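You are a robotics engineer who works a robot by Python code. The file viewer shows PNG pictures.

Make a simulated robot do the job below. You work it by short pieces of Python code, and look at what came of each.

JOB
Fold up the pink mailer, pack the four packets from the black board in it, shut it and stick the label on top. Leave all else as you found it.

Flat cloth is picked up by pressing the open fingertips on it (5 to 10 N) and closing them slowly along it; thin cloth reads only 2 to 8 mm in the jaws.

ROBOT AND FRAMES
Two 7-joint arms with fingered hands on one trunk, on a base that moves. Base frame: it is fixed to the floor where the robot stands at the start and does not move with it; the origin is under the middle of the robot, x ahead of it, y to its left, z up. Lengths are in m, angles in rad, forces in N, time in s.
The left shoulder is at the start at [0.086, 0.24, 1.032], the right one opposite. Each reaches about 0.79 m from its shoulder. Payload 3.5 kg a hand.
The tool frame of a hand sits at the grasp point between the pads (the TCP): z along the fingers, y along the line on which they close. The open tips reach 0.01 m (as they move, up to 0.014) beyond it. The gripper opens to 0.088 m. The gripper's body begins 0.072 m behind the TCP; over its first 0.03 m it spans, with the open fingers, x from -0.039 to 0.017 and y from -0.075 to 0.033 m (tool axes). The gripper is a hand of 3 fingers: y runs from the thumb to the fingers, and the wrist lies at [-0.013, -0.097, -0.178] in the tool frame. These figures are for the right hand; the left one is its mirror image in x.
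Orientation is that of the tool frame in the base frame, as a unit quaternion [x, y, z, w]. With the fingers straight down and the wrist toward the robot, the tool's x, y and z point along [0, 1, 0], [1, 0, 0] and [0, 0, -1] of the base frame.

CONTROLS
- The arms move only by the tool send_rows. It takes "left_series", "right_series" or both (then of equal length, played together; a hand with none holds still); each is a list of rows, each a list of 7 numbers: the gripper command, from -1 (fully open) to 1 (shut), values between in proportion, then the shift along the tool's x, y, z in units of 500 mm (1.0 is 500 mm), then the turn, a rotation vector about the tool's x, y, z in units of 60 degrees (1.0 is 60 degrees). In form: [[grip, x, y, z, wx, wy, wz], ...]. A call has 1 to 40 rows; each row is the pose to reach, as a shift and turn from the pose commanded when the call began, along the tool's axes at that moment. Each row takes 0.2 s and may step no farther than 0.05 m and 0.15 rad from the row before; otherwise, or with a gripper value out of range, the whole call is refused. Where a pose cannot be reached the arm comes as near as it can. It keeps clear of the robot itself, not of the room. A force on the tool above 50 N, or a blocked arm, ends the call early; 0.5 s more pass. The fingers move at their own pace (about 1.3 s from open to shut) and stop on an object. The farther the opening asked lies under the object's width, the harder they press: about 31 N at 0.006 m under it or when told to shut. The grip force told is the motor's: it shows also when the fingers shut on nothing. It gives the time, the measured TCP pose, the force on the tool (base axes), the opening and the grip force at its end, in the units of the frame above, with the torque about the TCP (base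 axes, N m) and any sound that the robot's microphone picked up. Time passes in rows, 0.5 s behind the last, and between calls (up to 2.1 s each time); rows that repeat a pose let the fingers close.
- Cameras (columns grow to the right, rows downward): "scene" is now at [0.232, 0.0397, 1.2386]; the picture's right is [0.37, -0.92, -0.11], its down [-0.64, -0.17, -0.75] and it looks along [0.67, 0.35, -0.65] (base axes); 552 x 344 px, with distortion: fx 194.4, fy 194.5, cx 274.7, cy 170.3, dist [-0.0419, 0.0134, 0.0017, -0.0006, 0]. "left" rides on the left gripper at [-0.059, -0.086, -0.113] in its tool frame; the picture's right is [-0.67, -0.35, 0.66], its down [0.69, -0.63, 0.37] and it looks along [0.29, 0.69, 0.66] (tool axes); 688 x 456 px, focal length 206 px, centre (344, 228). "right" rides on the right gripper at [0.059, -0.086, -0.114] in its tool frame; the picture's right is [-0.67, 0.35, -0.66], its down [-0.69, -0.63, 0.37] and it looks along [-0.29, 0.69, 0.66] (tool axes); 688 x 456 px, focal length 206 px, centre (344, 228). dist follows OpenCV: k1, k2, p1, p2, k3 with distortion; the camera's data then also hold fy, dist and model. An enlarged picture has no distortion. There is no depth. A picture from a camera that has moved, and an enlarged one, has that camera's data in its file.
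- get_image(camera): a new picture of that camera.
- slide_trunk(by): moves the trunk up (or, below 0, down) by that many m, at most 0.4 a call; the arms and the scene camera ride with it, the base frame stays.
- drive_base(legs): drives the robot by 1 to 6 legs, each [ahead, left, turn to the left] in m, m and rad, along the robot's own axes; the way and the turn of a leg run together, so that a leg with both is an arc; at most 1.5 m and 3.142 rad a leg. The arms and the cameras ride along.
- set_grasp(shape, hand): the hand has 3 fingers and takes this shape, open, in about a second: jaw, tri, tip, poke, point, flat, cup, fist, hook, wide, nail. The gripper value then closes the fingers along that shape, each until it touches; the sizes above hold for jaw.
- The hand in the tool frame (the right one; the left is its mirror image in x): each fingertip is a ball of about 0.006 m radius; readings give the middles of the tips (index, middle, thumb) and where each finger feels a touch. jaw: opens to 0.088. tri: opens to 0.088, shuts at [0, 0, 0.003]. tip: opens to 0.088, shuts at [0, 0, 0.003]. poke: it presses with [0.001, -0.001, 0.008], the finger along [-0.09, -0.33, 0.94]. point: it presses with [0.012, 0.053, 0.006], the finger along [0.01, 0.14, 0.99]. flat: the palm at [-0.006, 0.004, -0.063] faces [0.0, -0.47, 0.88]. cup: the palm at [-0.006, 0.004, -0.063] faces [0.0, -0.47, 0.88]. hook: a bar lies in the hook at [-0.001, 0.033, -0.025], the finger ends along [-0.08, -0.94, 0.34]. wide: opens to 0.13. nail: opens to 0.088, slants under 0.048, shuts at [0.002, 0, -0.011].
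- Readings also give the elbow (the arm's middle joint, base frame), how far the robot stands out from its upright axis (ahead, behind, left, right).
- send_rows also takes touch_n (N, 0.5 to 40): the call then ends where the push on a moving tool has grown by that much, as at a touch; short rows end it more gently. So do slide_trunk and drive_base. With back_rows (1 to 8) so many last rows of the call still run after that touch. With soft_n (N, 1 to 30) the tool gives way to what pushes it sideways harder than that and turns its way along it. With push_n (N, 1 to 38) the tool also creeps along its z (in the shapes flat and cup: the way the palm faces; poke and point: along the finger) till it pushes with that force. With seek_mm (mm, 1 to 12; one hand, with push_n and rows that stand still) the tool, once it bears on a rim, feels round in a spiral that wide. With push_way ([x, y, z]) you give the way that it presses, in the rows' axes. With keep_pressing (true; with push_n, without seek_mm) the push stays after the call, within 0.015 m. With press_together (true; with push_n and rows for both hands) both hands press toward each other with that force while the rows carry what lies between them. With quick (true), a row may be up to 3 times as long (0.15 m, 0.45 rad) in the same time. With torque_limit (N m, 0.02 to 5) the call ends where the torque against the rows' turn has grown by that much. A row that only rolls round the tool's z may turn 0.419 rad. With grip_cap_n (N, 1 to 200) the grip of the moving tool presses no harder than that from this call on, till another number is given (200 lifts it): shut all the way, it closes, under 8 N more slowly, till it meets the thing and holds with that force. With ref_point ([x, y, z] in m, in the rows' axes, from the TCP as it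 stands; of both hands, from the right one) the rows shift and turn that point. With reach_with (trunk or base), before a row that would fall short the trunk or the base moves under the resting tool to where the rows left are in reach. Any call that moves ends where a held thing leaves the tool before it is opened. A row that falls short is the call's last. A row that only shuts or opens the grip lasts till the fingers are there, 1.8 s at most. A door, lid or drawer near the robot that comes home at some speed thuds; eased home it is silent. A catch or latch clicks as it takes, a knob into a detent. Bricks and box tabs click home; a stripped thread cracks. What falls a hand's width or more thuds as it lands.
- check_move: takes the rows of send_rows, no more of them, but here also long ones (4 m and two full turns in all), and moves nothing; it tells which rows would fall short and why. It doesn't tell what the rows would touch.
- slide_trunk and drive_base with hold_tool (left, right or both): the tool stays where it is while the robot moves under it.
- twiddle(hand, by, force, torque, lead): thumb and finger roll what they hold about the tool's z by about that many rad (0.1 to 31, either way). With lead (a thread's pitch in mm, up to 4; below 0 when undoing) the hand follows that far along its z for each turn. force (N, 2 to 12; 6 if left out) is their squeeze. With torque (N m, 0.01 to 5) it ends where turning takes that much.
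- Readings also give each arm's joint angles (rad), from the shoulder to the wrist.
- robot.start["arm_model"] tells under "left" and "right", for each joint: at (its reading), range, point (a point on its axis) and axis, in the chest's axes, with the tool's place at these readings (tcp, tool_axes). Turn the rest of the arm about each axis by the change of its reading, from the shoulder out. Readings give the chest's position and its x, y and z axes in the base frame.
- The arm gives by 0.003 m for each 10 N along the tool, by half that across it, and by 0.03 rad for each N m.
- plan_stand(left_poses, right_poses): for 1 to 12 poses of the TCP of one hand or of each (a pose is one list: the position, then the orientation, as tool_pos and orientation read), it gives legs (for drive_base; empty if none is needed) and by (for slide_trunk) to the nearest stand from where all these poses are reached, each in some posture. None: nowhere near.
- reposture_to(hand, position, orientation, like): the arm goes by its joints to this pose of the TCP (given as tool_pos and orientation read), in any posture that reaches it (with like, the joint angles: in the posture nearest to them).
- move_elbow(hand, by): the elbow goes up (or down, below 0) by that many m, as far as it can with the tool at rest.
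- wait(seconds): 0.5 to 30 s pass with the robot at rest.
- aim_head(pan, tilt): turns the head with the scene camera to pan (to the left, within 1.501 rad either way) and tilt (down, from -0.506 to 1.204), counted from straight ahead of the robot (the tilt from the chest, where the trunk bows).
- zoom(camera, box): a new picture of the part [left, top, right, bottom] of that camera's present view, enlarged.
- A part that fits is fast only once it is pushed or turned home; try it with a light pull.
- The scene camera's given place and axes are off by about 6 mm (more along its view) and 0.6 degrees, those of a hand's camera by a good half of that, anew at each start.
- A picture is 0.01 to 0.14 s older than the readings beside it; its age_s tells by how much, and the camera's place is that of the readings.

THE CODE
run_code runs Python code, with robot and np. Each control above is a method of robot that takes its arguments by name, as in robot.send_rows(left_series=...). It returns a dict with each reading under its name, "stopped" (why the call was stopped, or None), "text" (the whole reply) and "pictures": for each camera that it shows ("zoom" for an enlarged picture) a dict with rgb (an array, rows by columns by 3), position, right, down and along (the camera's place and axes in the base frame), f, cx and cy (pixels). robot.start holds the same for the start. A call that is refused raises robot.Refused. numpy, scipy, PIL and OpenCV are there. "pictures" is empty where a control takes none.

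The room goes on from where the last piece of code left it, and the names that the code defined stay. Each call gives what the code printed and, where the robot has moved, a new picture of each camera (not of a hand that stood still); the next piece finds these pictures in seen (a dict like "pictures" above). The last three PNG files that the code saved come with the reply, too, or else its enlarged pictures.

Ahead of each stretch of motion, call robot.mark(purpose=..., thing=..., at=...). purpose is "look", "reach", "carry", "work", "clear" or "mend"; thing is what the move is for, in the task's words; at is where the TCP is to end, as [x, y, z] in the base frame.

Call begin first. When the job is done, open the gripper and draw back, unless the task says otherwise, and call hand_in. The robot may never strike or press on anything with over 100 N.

Request:
begin()

```text
The code runs in /workdir/runs/start0.
time: 0.0
left_tool_pos: [0.3832, 0.3772, 0.9508]
left_orientation: [0.707, 0.707, -0.001, -0.001]
left_force: [-0.5, -0.3, -0.8]
left_moment: [0.03, 0.01, -0.03]
left_grip_width: 0.0876
left_gripper_force: 0.0
left_shape: jaw
left_fingertips: [[-0.0049, 0.049, 0.0018], [0.0093, 0.0502, 0.003], [0.0007, -0.0494, 0.0007]]
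left_joint angles: [-0.414, 1.463, 1.108, 2.403, 1.965, -1.639, 1.168]
left_elbow: [0.0568, 0.5433, 1.036]
right_tool_pos: [0.4379, 0.0621, 1.0235]
right_orientation: [0.707, 0.707, 0.0, -0.001]
right_force: [-0.6, 0.2, -0.3]
right_moment: [-0.03, 0.03, -0.02]
right_grip_width: 0.0875
right_gripper_force: 0.1
right_shape: jaw
right_fingertips: [[0.0038, 0.0493, 0.0022], [-0.009, 0.0497, 0.0029], [0.0005, -0.0499, 0.0012]]
right_joint angles: [2.632, 0.663, -1.634, 1.916, -1.955, 1.593, -1.824]
right_elbow: [0.3254, -0.2299, 1.2748]
trunk travel left (down, up): [-0.125, 0.33]
robot x, y, heading: [0.0021, 0.0013, -0.004]
stands out: [0.503, 0.238, 0.61, 0.299]
chest position: [0.0572, 0.0026, 1.038]
chest axes: [[0.9587, -0.0005, -0.2844], [0.0, 1.0, -0.0017], [0.2844, 0.0016, 0.9587]]
head pan, tilt: [0.396, 0.449]
at 0 s; pictures: scene, right, left
```

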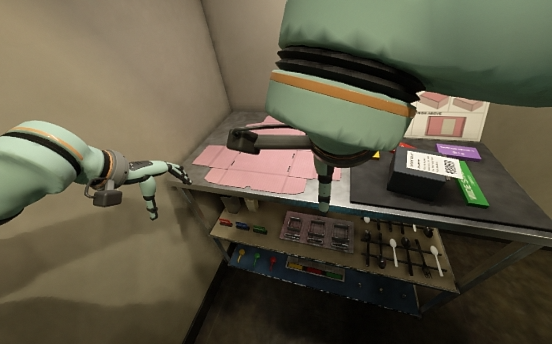

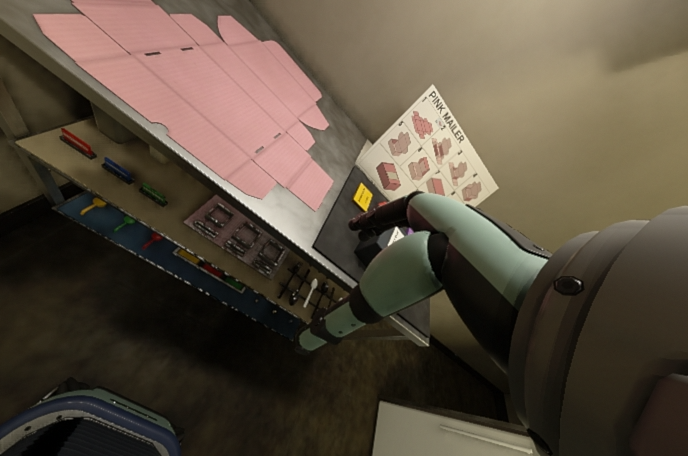

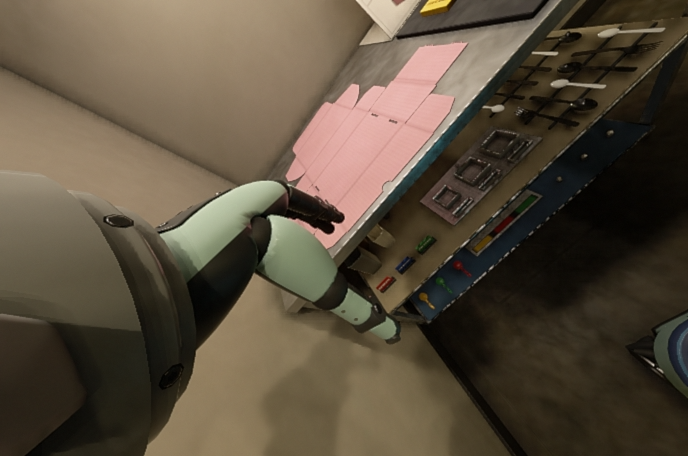

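```python
import json
print(robot.start.keys())
print(robot.start['text'] if 'text' in robot.start else '')
for k,v in robot.start['pictures'].items():
    print(k,{a:(b if a!='rgb' else b.shape) for a,b in v.items()})
print(robot.start['arm_model'])
from PIL import Image
r=robot.zoom(camera='right',box=[350,80,510,220])
print(r['text'])
Image.fromarray(r['pictures']['zoom']['rgb']).save('a.png')
r=robot.zoom(camera='right',box=[20,0,350,220])
Image.fromarray(r['pictures']['zoom']['rgb']).save('b.png')
r=robot.zoom(camera='scene',box=[360,85,520,220])
Image.fromarray(r['pictures']['zoom']['rgb']).save('c.png')
```

```text
dict_keys(['stopped', 'text', 'time', 'left_tool_pos', 'left_orientation', 'left_force', 'left_moment', 'left_grip_width', 'left_gripper_force', 'left_shape', 'left_fingertips', 'left_joint angles', 'left_elbow', 'right_tool_pos', 'right_orientation', 'right_force', 'right_moment', 'right_grip_width', 'right_gripper_force', 'right_shape', 'right_fingertips', 'right_joint angles', 'right_elbow', 'trunk travel left (down, up)', 'robot x, y, heading', 'stands out', 'chest position', 'chest axes', 'head pan, tilt', 'pictures', 'arm_model'])
time: 0.0
left_tool_pos: [0.3832, 0.3772, 0.9508]
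left_orientation: [0.707, 0.707, -0.001, -0.001]
left_force: [-0.5, -0.3, -0.8]
left_moment: [0.03, 0.01, -0.03]
left_grip_width: 0.0876
left_gripper_force: 0.0
left_shape: jaw
left_fingertips: [[-0.0049, 0.049, 0.0018], [0.0093, 0.0502, 0.003], [0.0007, -0.0494, 0.0007]]
left_joint angles: [-0.414, 1.463, 1.108, 2.403, 1.965, -1.639, 1.168]
left_elbow: [0.0568, 0.5433, 1.036]
right_tool_pos: [0.4379, 0.0621, 1.0235]
right_orientation: [0.707, 0.707, 0.0, -0.001]
right_force: [-0.6, 0.2, -0.3]
right_moment: [-0.03, 0.03, -0.02]
right_grip_width: 0.0875
right_gripper_force: 0.1
right_shape: jaw
right_fingertips: [[0.0038, 0.0493, 0.0022], [-0.009, 0.0497, 0.0029], [0.0005, -0.0499, 0.0012]]
right_joint angles: [2.632, 0.663, -1.634, 1.916, -1.955, 1.593, -1.824]
right_elbow: [0.3254, -0.2299, 1.2748]
trunk travel left (down, up): [-0.125, 0.33]
robot x, y, heading: [0.0021, 0.0013, -0.004]
stands out: [0.503, 0.238, 0.61, 0.299]
chest position: [0.0572, 0.0026, 1.038]
chest axes: [[0.9587, -0.0005, -0.2844], [0.0, 1.0, -0.0017], [0.2844, 0.0016, 0.9587]]
head pan, tilt: [0.396, 0.449]
scene {'position': array([0.232 , 0.0397, 1.2386]), 'right': array([ 0.3702, -0.9226, -0.1082]), 'down': array([-0.6392, -0.1684, -0.7504]), 'along': array([ 0.6741,  0.347 , -0.6521]), 'f': 194.4, 'cx': 274.7, 'cy': 170.3, 'fy': 194.5, 'dist': array([-0.0419,  0.0134,  0.0017, -0.0006,  0.    ]), 'model': 'radial', 'age_s': 0.097, 'rgb': (344, 552, 3)}
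right {'position': array([0.3534, 0.1232, 1.1383]), 'right': array([ 0.3481, -0.6699,  0.6559]), 'down': array([-0.6303, -0.6851, -0.3651]), 'along': array([ 0.6938, -0.2864, -0.6608]), 'f': 206.1, 'cx': 344.0, 'cy': 228.0, 'age_s': 0.103, 'rgb': (456, 688, 3)}
left {'position': array([0.2985, 0.3185, 1.0629]), 'right': array([-0.3513, -0.6696, -0.6545]), 'down': array([-0.629 ,  0.6865, -0.3648]), 'along': array([ 0.6935,  0.2835, -0.6623]), 'f': 206.1, 'cx': 344.0, 'cy': 228.0, 'age_s': 0.101, 'rgb': (456, 688, 3)}
{'left': {'at': [-0.41399, 1.46206, 1.10916, 2.40402, 1.96454, -1.63939, 1.16745], 'range': [[-1.15192, 2.96706], [-0.40143, 2.56563], [-2.56563, 2.56563], [0.03491, 2.51327], [-2.86234, 2.86234], [-2.86234, 2.86234], [-3.00197, 3.00197]], 'point': [[0.0364, 0.1712, 0.0008], [0.0284, 0.2381, 0.0025], [0.0139, 0.327, -0.0043], [0.0014, 0.5394, -0.0013], [0.0702, 0.506, 0.0566], [0.1895, 0.3866, 0.1531], [0.2338, 0.3867, 0.1205]], 'axis': [[0.0014, -0.9549, -0.2971], [0.9167, 0.1199, -0.3812], [0.1601, -0.9842, 0.0754], [0.6576, 0.0494, -0.7518], [-0.6136, 0.6141, -0.4964], [-0.8749, -0.3392, -0.3456], [-0.8052, -0.0016, 0.5929]], 'slides': [False, False, False, False, False, False, False], 'tcp': [0.3332, 0.3743, 0.0104], 'tool_axes': [[-0.0002, 1.0, 0.0025], [0.9582, -0.0005, 0.2863], [0.2863, 0.0024, -0.9582]]}, 'right': {'at': [2.63143, 0.6641, -1.6345, 1.9169, -1.9539, 1.59314, -1.82387], 'range': [[-1.15192, 2.96706], [-0.40143, 2.56563], [-2.56563, 2.56563], [0.03491, 2.51327], [-2.86234, 2.86234], [-2.86234, 2.86234], [-3.00197, 3.00197]], 'point': [[0.0366, -0.1748, 0.0002], [0.0462, -0.2312, 0.0358], [0.0872, -0.2403, 0.1158], [0.1894, -0.2333, 0.3023], [0.2096, -0.1396, 0.2982], [0.2215, 0.045, 0.2386], [0.2657, 0.0451, 0.2059]], 'axis': [[-0.0005,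 -0.9558, 0.294], [0.8742, -0.1431, -0.464], [0.4536, -0.1004, 0.8855], [-0.8614, 0.2055, 0.4645], [0.0612, 0.9499, -0.3067], [-0.0955, 0.2193, -0.971], [0.8046, 0.0022, -0.5938]], 'slides': [False, False, False, False, False, False, False], 'tcp': [0.3651, 0.0582, 0.0958], 'tool_axes': [[-0.0008, 1.0, 0.0027], [0.9585, 0.0, 0.2853], [0.2853, 0.0028, -0.9585]]}}
3.26 times; it has an f, cx and cy of its own
at 0 s; pictures: a.png, b.png, c.png
```

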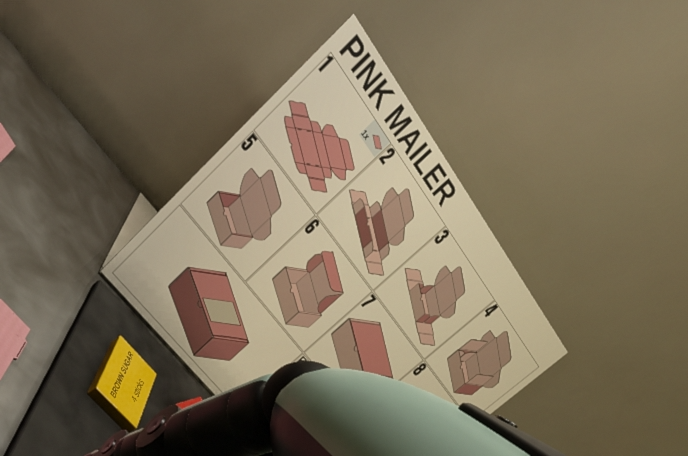

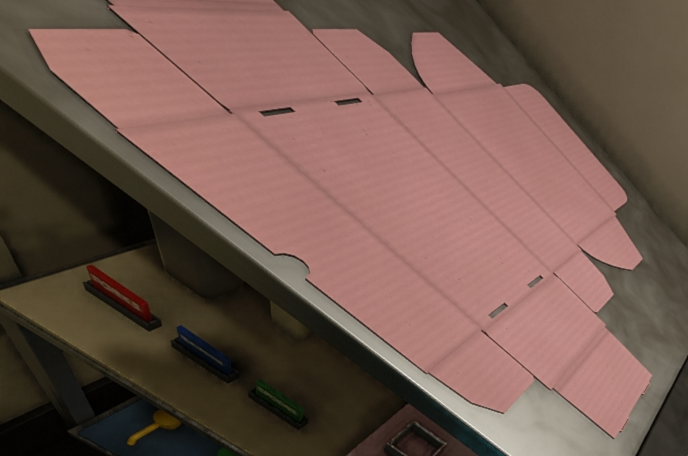

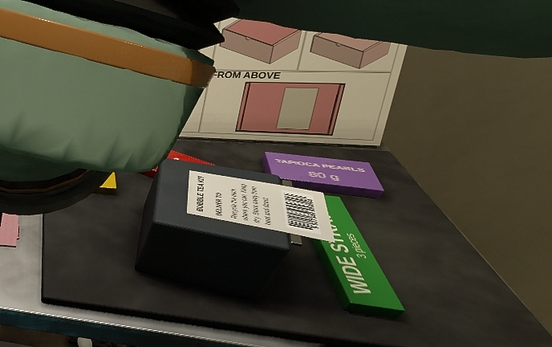

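```python
import cv2
from scipy.spatial.transform import Rotation as Rot
def ray(p,u,v):
    if 'dist' in p and p.get('dist') is not None and np.any(np.array(p['dist'])!=0):
        K=np.array([[p['f'],0,p['cx']],[0,p.get('fy',p['f']),p['cy']],[0,0,1]])
        xy=cv2.undistortPoints(np.array([[[u,v]]],float),K,np.array(p['dist']))[0,0]
    else:
        xy=[(u-p['cx'])/p['f'],(v-p['cy'])/p.get('fy',p['f'])]
    d=np.array(p['right'])*xy[0]+np.array(p['down'])*xy[1]+np.array(p['along'])
    return np.array(p['position']),d/np.linalg.norm(d)
def onz(p,u,v,z):
    o,d=ray(p,u,v); return o+d*(z-o[2])/d[2]
def proj(p,X):
    X=np.atleast_2d(np.array(X,float))-np.array(p['position'])
    R=np.array([p['right'],p['down'],p['along']])
    c=X@R.T
    x=c[:,0]/c[:,2];y=c[:,1]/c[:,2]
    if p.get('dist') is not None:
        k1,k2,p1,p2,k3=p['dist']; r2=x*x+y*y; s=1+k1*r2+k2*r2*r2+k3*r2**3
        x,y=x*s+2*p1*x*y+p2*(r2+2*x*x),y*s+p1*(r2+2*y*y)+2*p2*x*y
    uv=np.c_[p['f']*x+p['cx'],p.get('fy',p['f'])*y+p['cy']]
    uv[c[:,2]<=0]=-1e4
    return uv
def tri(obs):
    A=np.zeros((3,3));b=np.zeros(3);rs=[]
    for p,u,v in obs:
        o,d=ray(p,u,v);M=np.eye(3)-np.outer(d,d);A+=M;b+=M@o;rs.append((o,M))
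    X=np.linalg.solve(A,b)
    return X,[round(float(np.linalg.norm(M@(X-o))),4) for o,M in rs]
def Z(cam,box,name=None):
    p=robot.zoom(camera=cam,box=[float(b) for b in box])['pictures']['zoom']
    if name: Image.fromarray(p['rgb']).save(name)
    return p
def sv(p,name,s=1):
    im=Image.fromarray(p['rgb'] if isinstance(p,dict) else p)
    if s!=1: im=im.resize((int(im.width*s),int(im.height*s)),Image.LANCZOS)
    im.save(name)
for i,b in enumerate([[395,100,465,170],[425,140,495,210],[375,125,445,195]]):
    p=Z('right',b)
    im=Image.fromarray(p['rgb']); im=im.resize((im.width*2,im.height*2),Image.LANCZOS).rotate(52,Image.BICUBIC,expand=False); im.save(f'z{i}.png')
```

```text
at 0 s; pictures: z0.png, z1.png, z2.png
```

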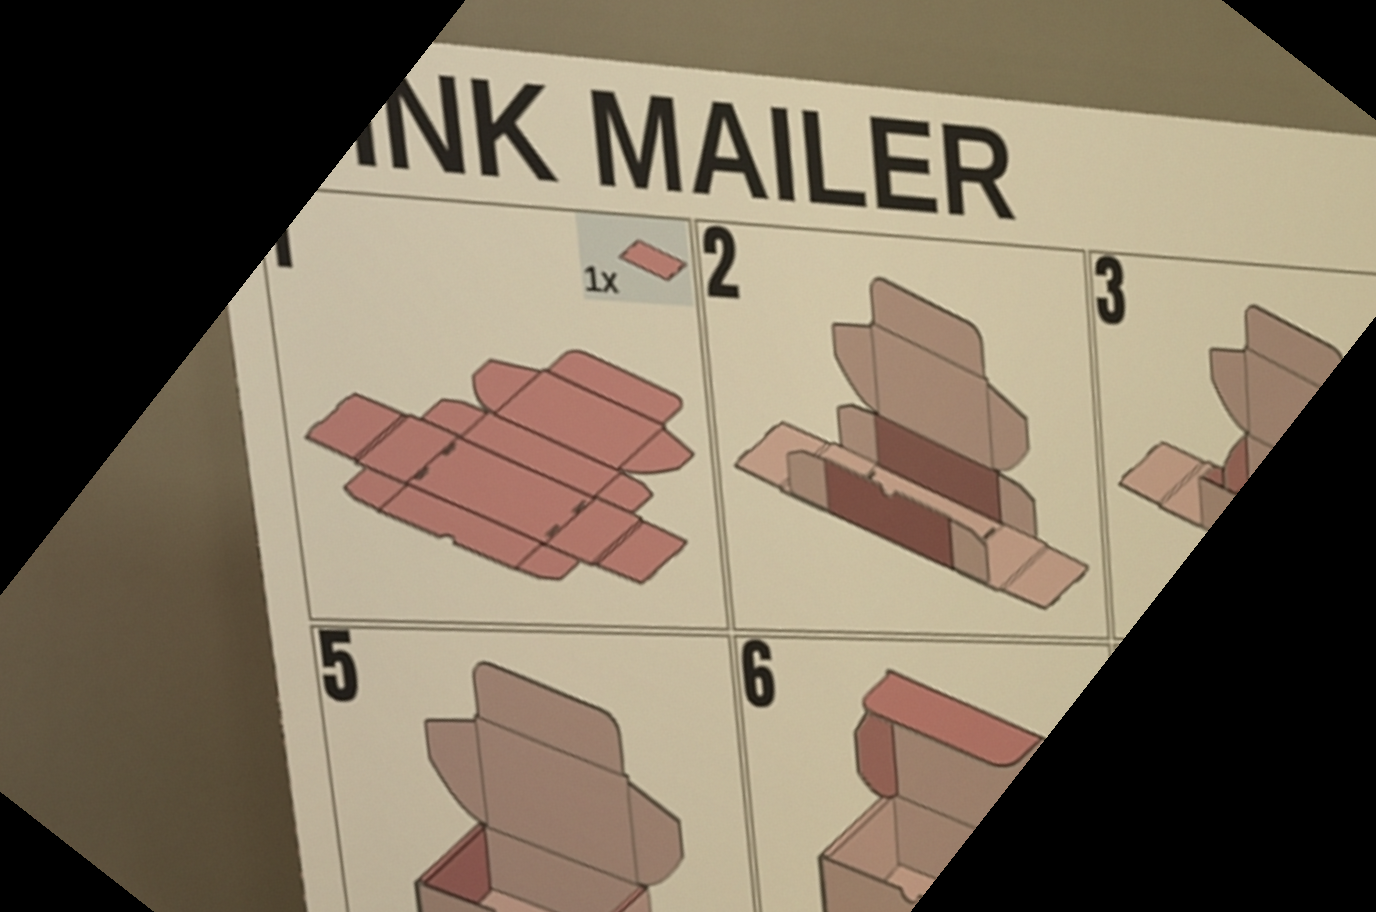

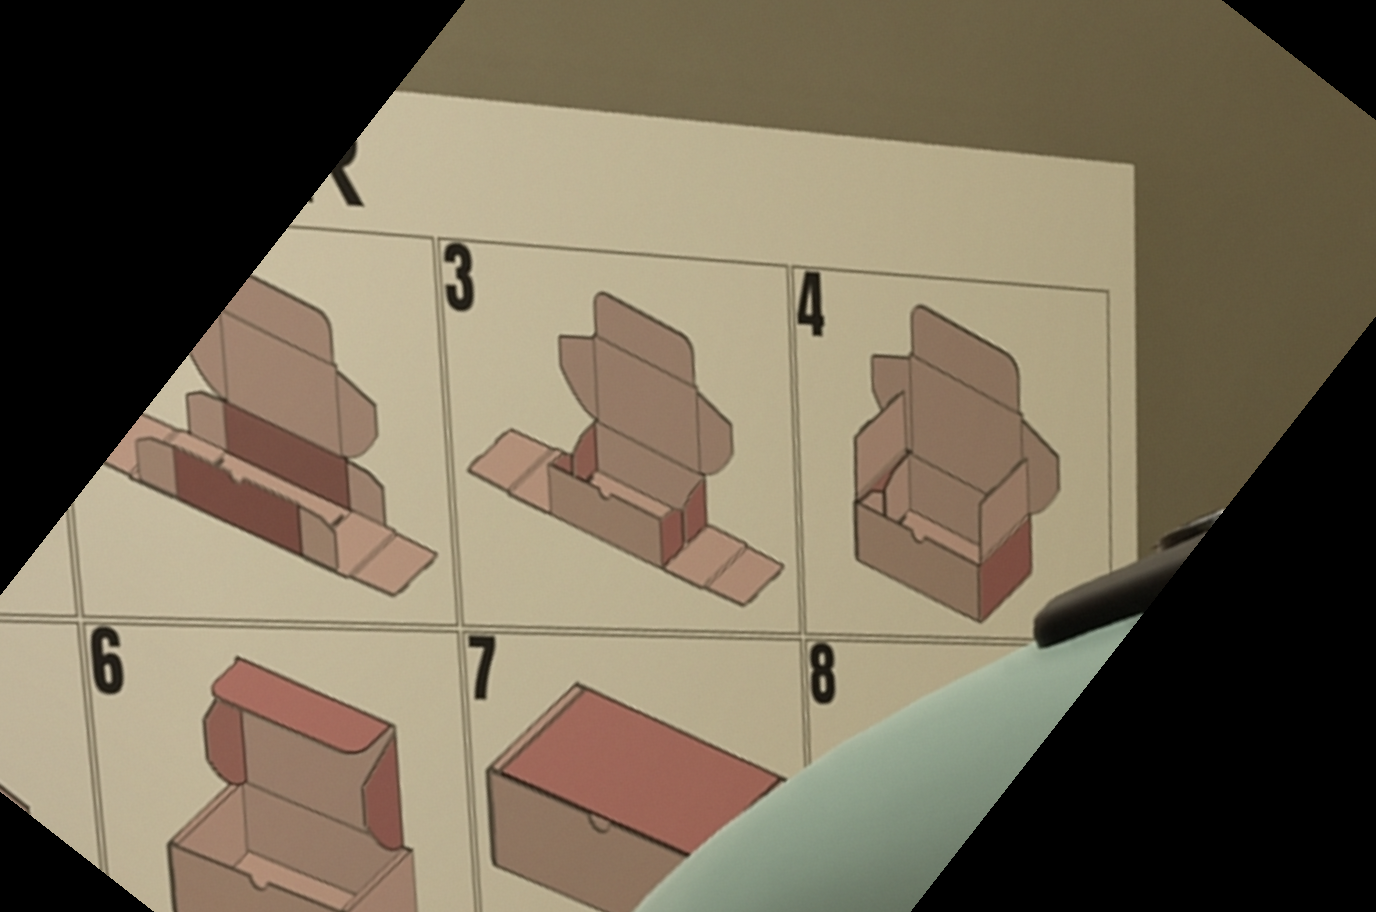

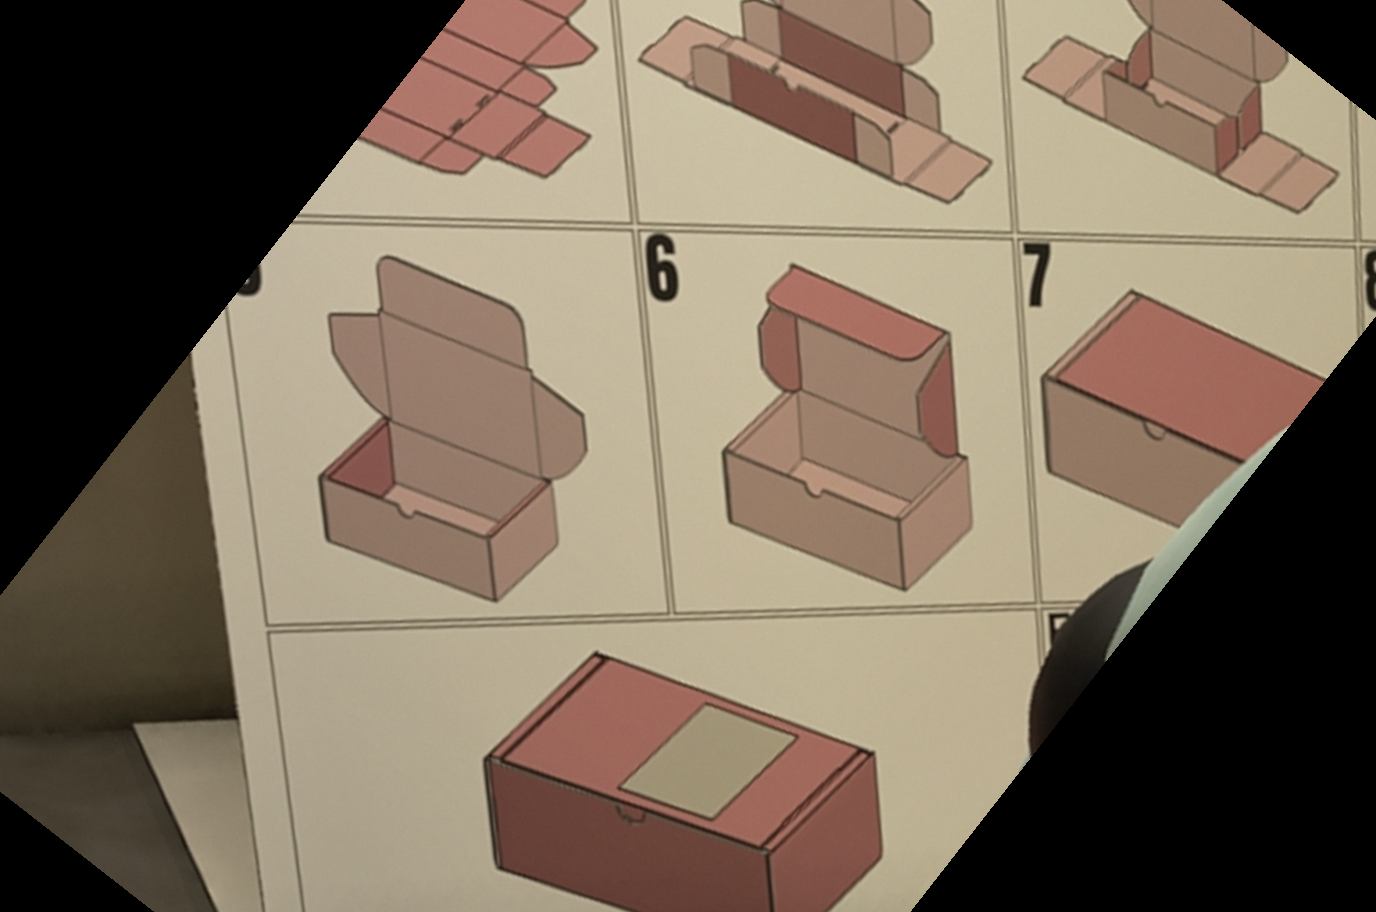

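```python
pl=Z('left',[270,20,490,250],'l.png'); sv(pl,'l.png',2)
ps=Z('scene',[175,100,355,212],'s.png'); sv(ps,'s.png',2)
pr=Z('right',[20,0,350,220]); sv(pr,'r.png',2)
```

```text
at 0 s; pictures: l.png, s.png, r.png
```

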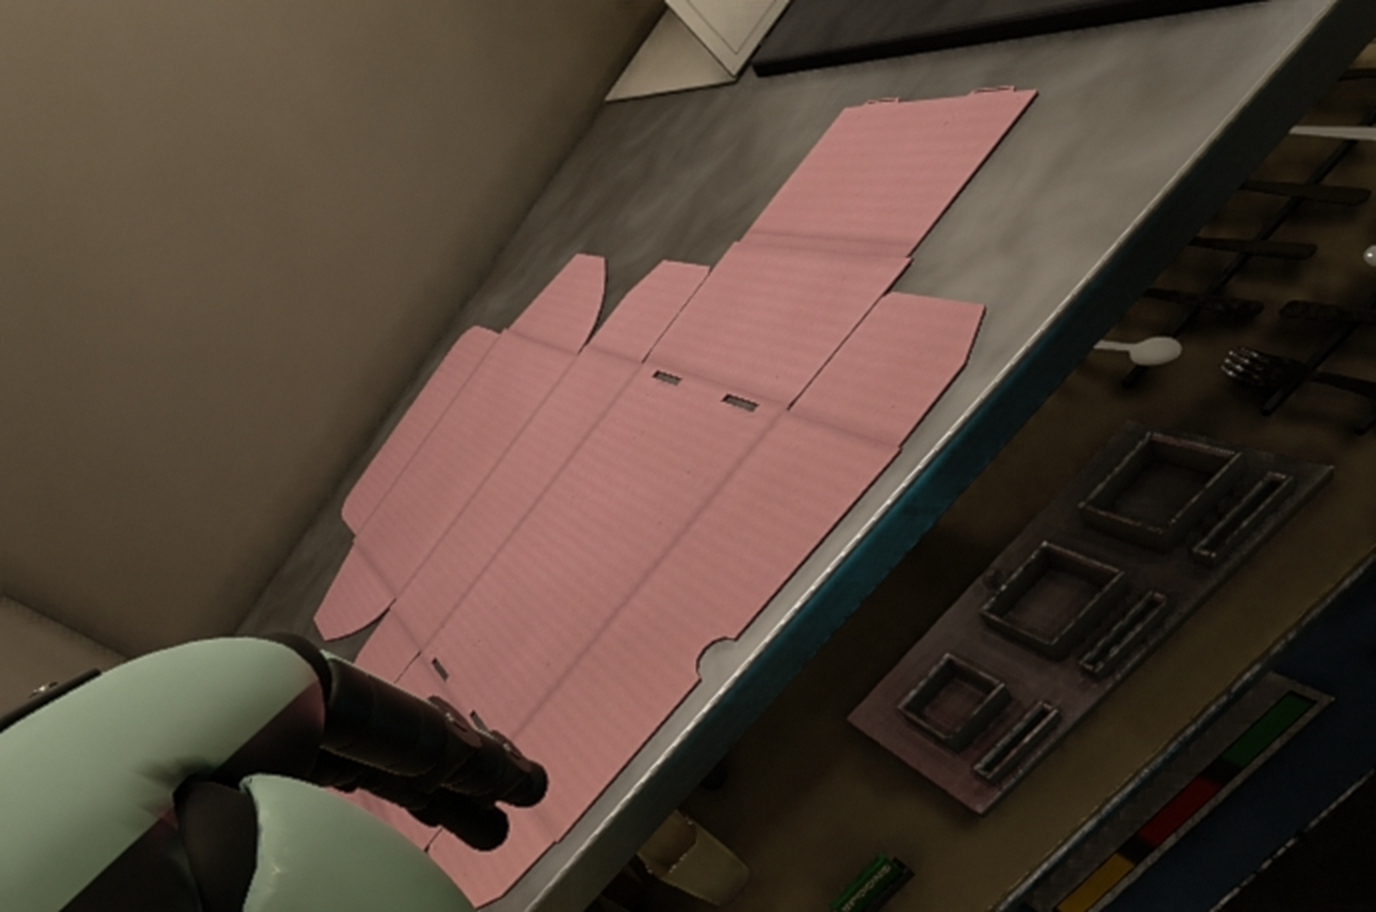

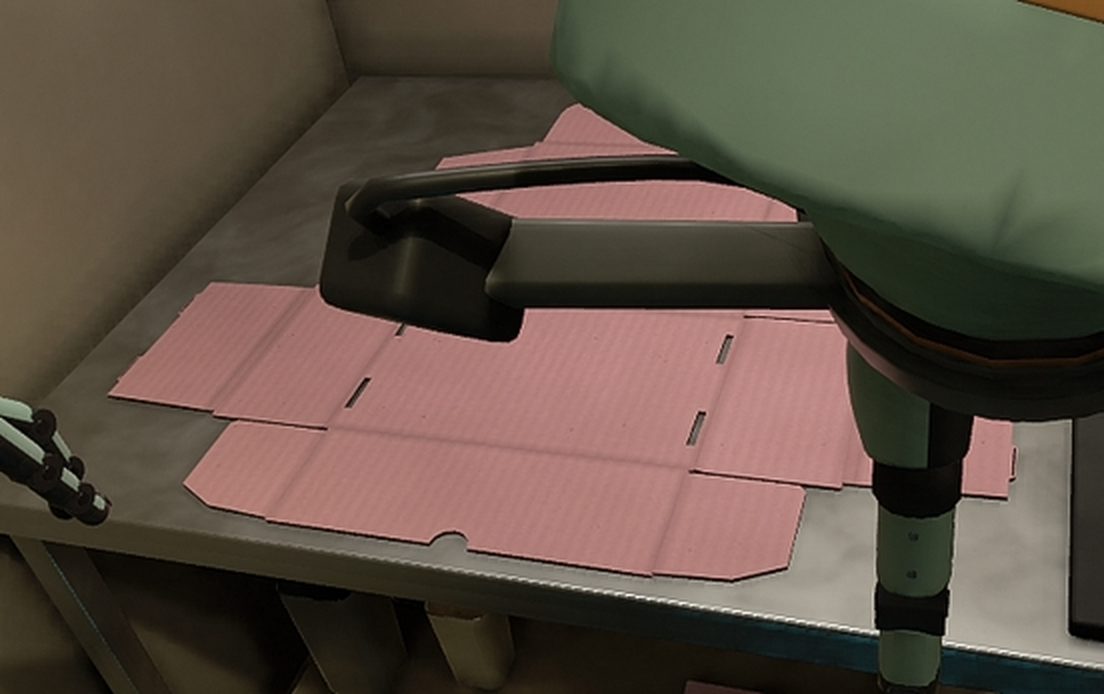

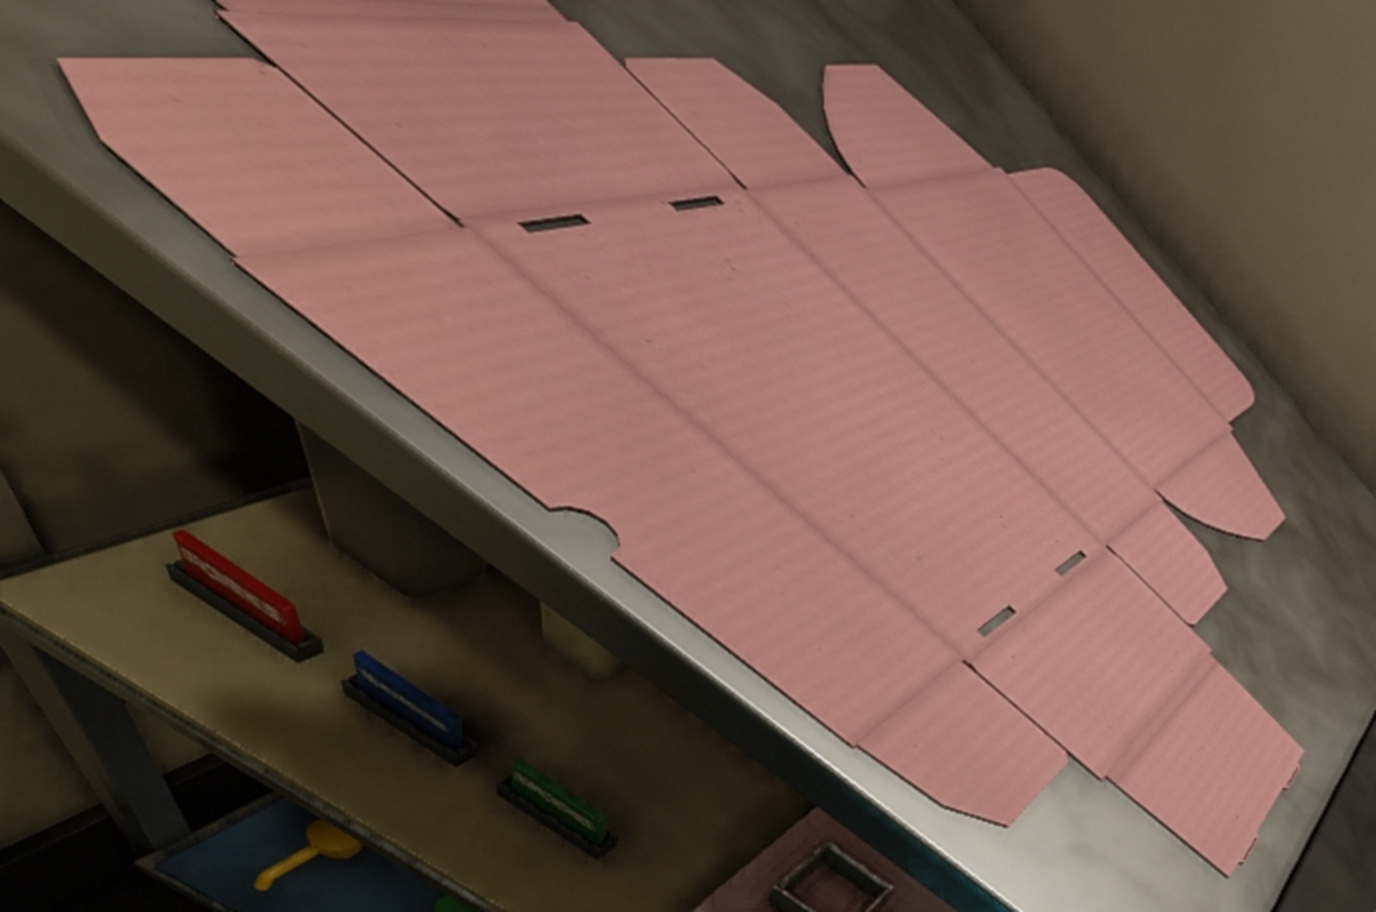

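```python
pts={
'slotRF':[(pl,740,402),(ps,696,428),(pr,996,621)],
'slotRB':[(pl,667,378),(ps,724,349),(pr,1070,562)],
'slotLB':[(pl,439,668),(pr,695,203)],
'slotLF':[(ps,357,392),(pr,554,223)],
'cornerRF':[(pl,789,409),(ps,691,470),(pr,964,661)],
'cornerRB':[(pl,643,362),(ps,744,316),(pr,1107,545)],
'innerRF':[(pl,1037,90),(ps,1007,497),(pr,1229,876)],
'earRFtip':[(pl,985,305),(ps,733,580),(pr,1008,826)],
'lidflapR':[(pl,577,254),(pr,1285,517)],
}
for k,o in pts.items():
    X,e=tri([(p,u/2,v/2) for p,u,v in o]); print(k,X.round(4),e)
    if len(o)==3:
        X,e=tri([(p,u/2,v/2) for p,u,v in [o[0],o[2]]]); print('    hands',X.round(4),e)
```

```text
slotRF [0.687  0.2248 0.8068] [0.0048, 0.0066, 0.0037]
    hands [0.6794 0.2255 0.8088] [0.0021, 0.0021]
slotRB [0.7599 0.2315 0.8063] [0.0056, 0.0068, 0.0038]
    hands [0.7504 0.232  0.8087] [0.0028, 0.0028]
slotLB [0.7288 0.4386 0.8111] [0.002, 0.002]
slotLF [0.5656 0.3383 0.9132] [0.0007, 0.0007]
cornerRF [0.6545 0.217  0.8056] [0.0051, 0.007, 0.0038]
    hands [0.6473 0.2179 0.8075] [0.0022, 0.0022]
cornerRB [0.796  0.23   0.8053] [0.0059, 0.0069, 0.0039]
    hands [0.7855 0.2304 0.8079] [0.003, 0.003]
innerRF [0.677  0.0566 0.8057] [0.0053, 0.007, 0.0032]
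    hands [0.6702 0.0591 0.807 ] [0.0023, 0.0023]
earRFtip [0.5808 0.1586 0.8236] [0.0038, 0.0078, 0.0095]
    hands [0.596  0.151  0.8076] [0.0017, 0.0017]
lidflapR [0.9653 0.1878 0.8082] [0.0033, 0.0033]
at 0 s; pictures: none, as the robot has not moved
```

```python
def ortho(ps_,z,x0,x1,y0,y1,res=0.0006,grid=0.05):
    # image: up = +x, right = -y
    if isinstance(ps_,dict): ps_=[ps_]
    H=int((x1-x0)/res);W=int((y1-y0)/res)
    xs=x1-(np.arange(H)+.5)*res; ys=y1-(np.arange(W)+.5)*res
    XX,YY=np.meshgrid(xs,ys,indexing='ij')
    P=np.c_[XX.ravel(),YY.ravel(),np.full(XX.size,z)]
    out=np.zeros((H,W,3),np.uint8)
    for p in ps_:
        uv=proj(p,P).astype(np.float32)
        h,w=p['rgb'].shape[:2]
        m=((uv[:,0]>1)&(uv[:,0]<w-2)&(uv[:,1]>1)&(uv[:,1]<h-2)).reshape(H,W)
        im=cv2.remap(p['rgb'],uv[:,0].reshape(H,W),uv[:,1].reshape(H,W),cv2.INTER_CUBIC)
        out[m]=im[m]
    if grid:
        for x in np.arange(np.ceil(x0/grid)*grid,x1,grid):
            r=int((x1-x)/res); cv2.line(out,(0,r),(12,r),(255,255,0),1); cv2.putText(out,f'{x:.2f}',(14,r+4),0,0.4,(255,255,0),1)
            for y in np.arange(np.ceil(y0/grid)*grid,y1,grid):
                cv2.drawMarker(out,(int((y1-y)/res),r),(0,255,255),cv2.MARKER_CROSS,5,1)
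        for y in np.arange(np.ceil(y0/grid)*grid,y1,grid):
            c=int((y1-y)/res); cv2.line(out,(c,0),(c,12),(255,255,0),1); cv2.putText(out,f'{y:.2f}',(c-14,24),0,0.4,(255,255,0),1)
    return out
def tiles(cam,box,size):
    out=[]
    W,H=(552,344) if cam=='scene' else (688,456)
    w=size;h=size*H/W
    for u in np.arange(box[0],box[2],w*0.85):
        for v in np.arange(box[1],box[3],h*0.85):
            u0=min(u,W-w);v0=min(v,H-h)
            out.append(Z(cam,[u0,v0,u0+w,v0+h]))
    return out
S0=robot.start['pictures']
tr=tiles('right',[20,0,440,300],120); tl=tiles('left',[270,0,520,260],120)
sv(ortho([S0['right']]+tr,0.808,0.5,1.15,-0.05,0.7,0.0006),'r.png')
sv(ortho([S0['left']]+tl,0.808,0.5,1.15,-0.05,0.7,0.0006),'l.png')
ts=tiles('scene',[170,90,552,260],100)
sv(ortho([S0['scene']]+ts,0.808,0.45,1.15,-0.6,0.7,0.001),'s.png')
```

```text
at 0 s; pictures: r.png, l.png, s.png
```

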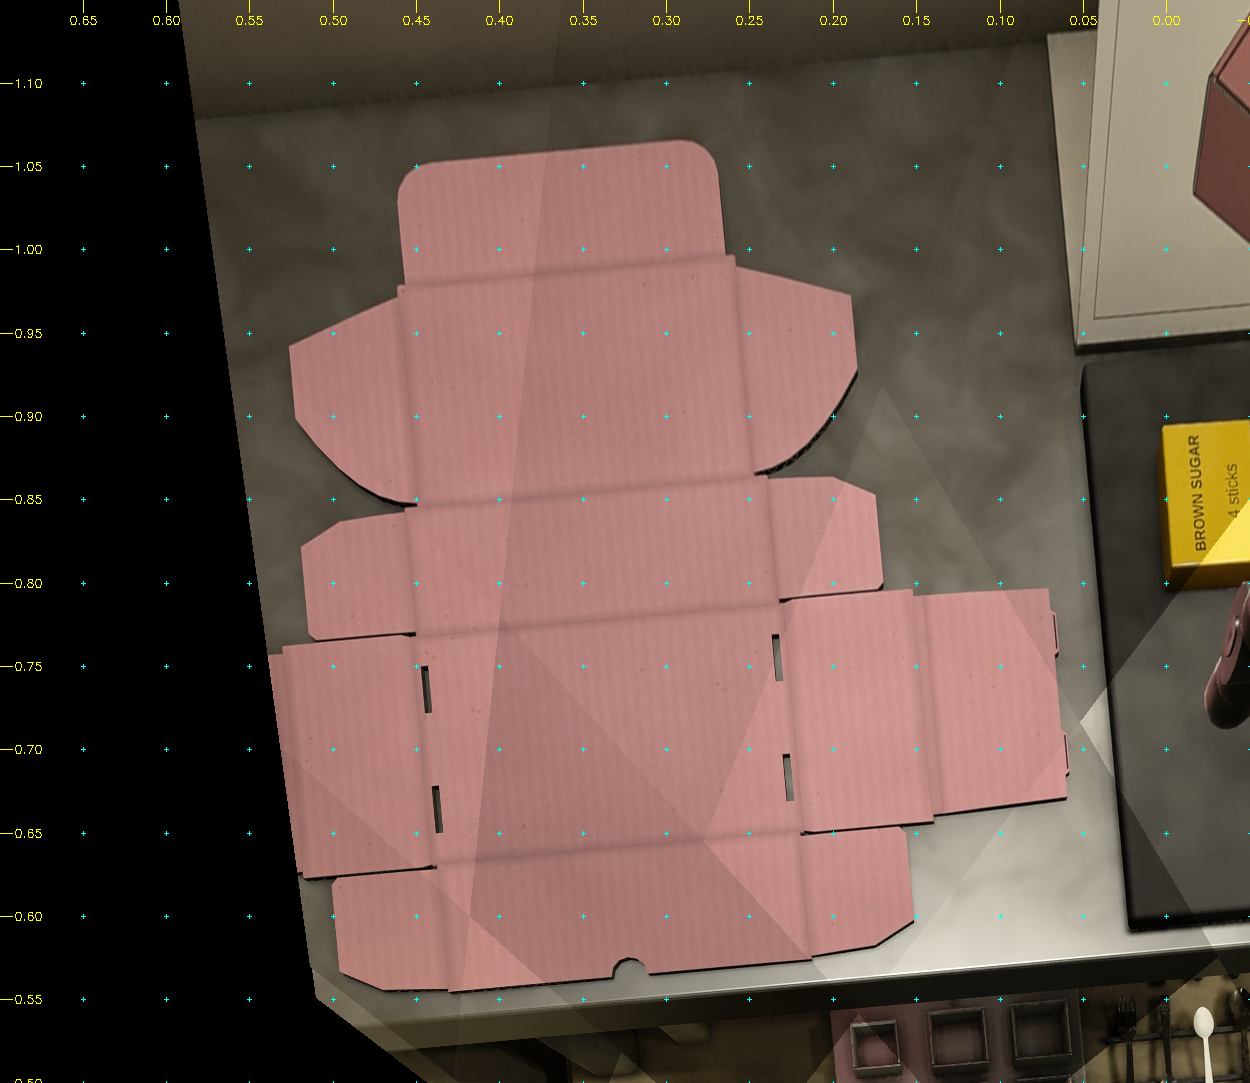

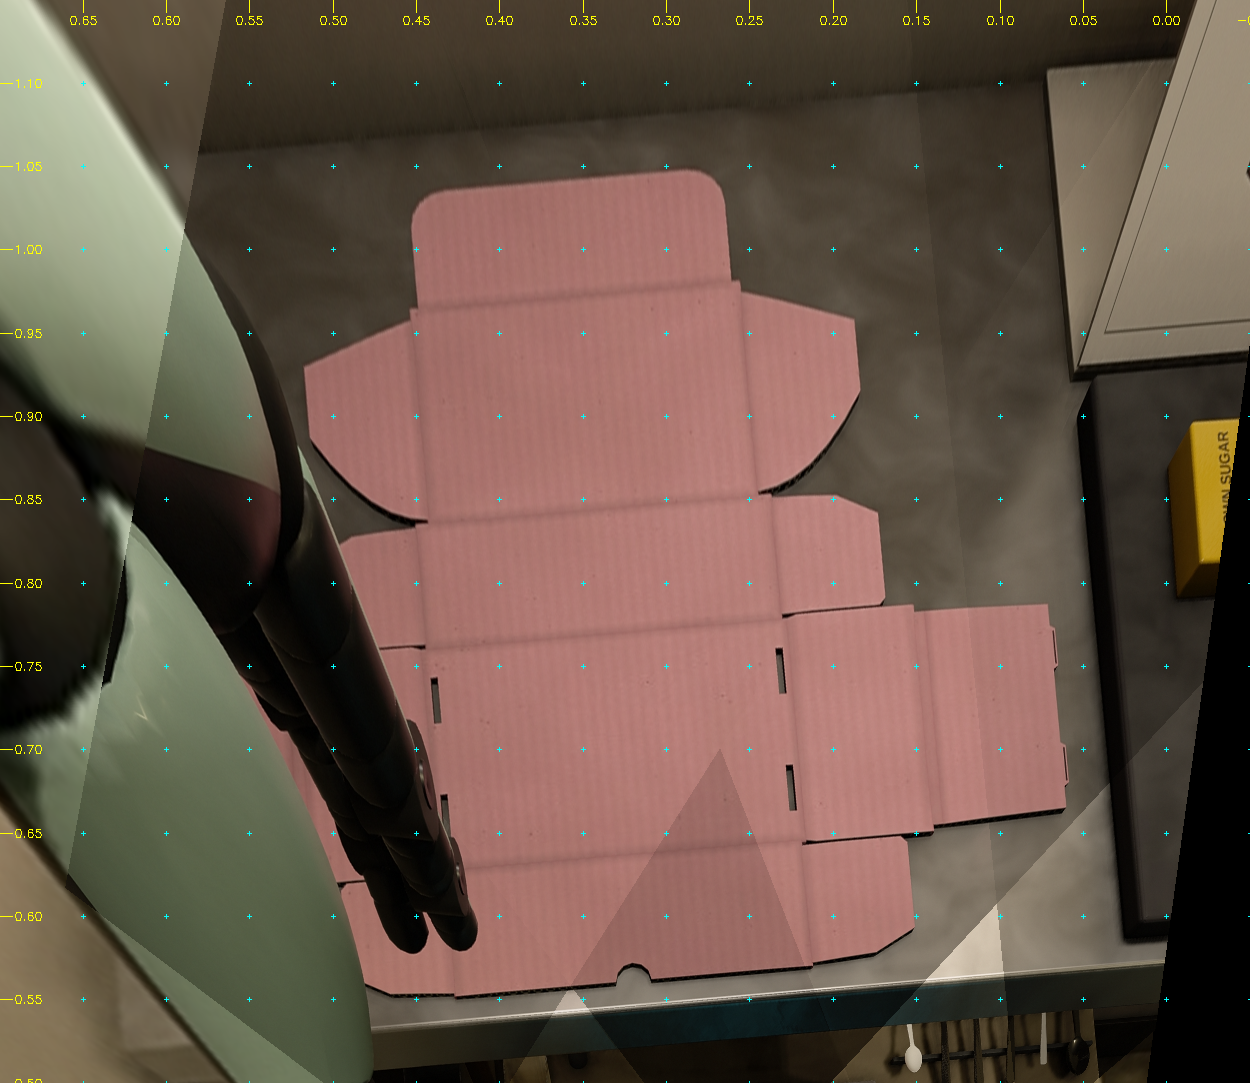

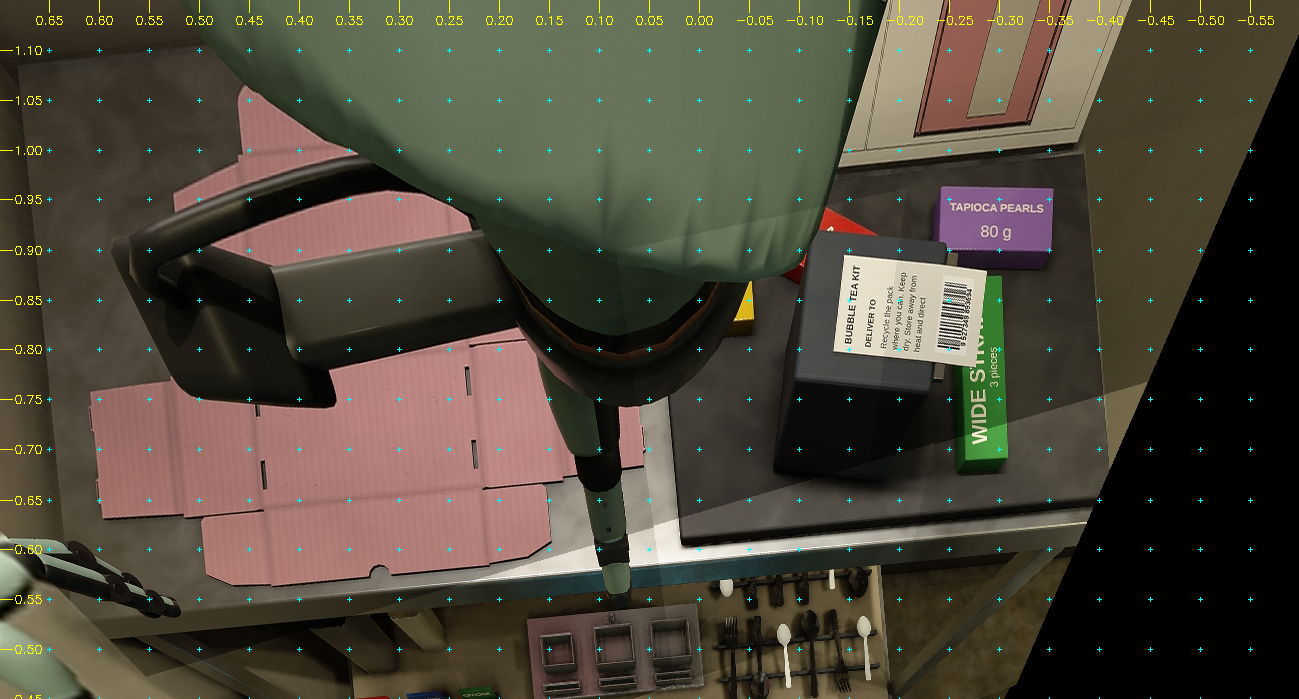

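```python
p=Z('left',[400,30,480,83]); sv(p,'a.png',2)
p=Z('left',[370,120,460,200]); sv(p,'b.png',2)
p=Z('right',[220,160,340,225]); sv(p,'c.png',2)
```

```text
at 0 s; pictures: a.png, b.png, c.png
```

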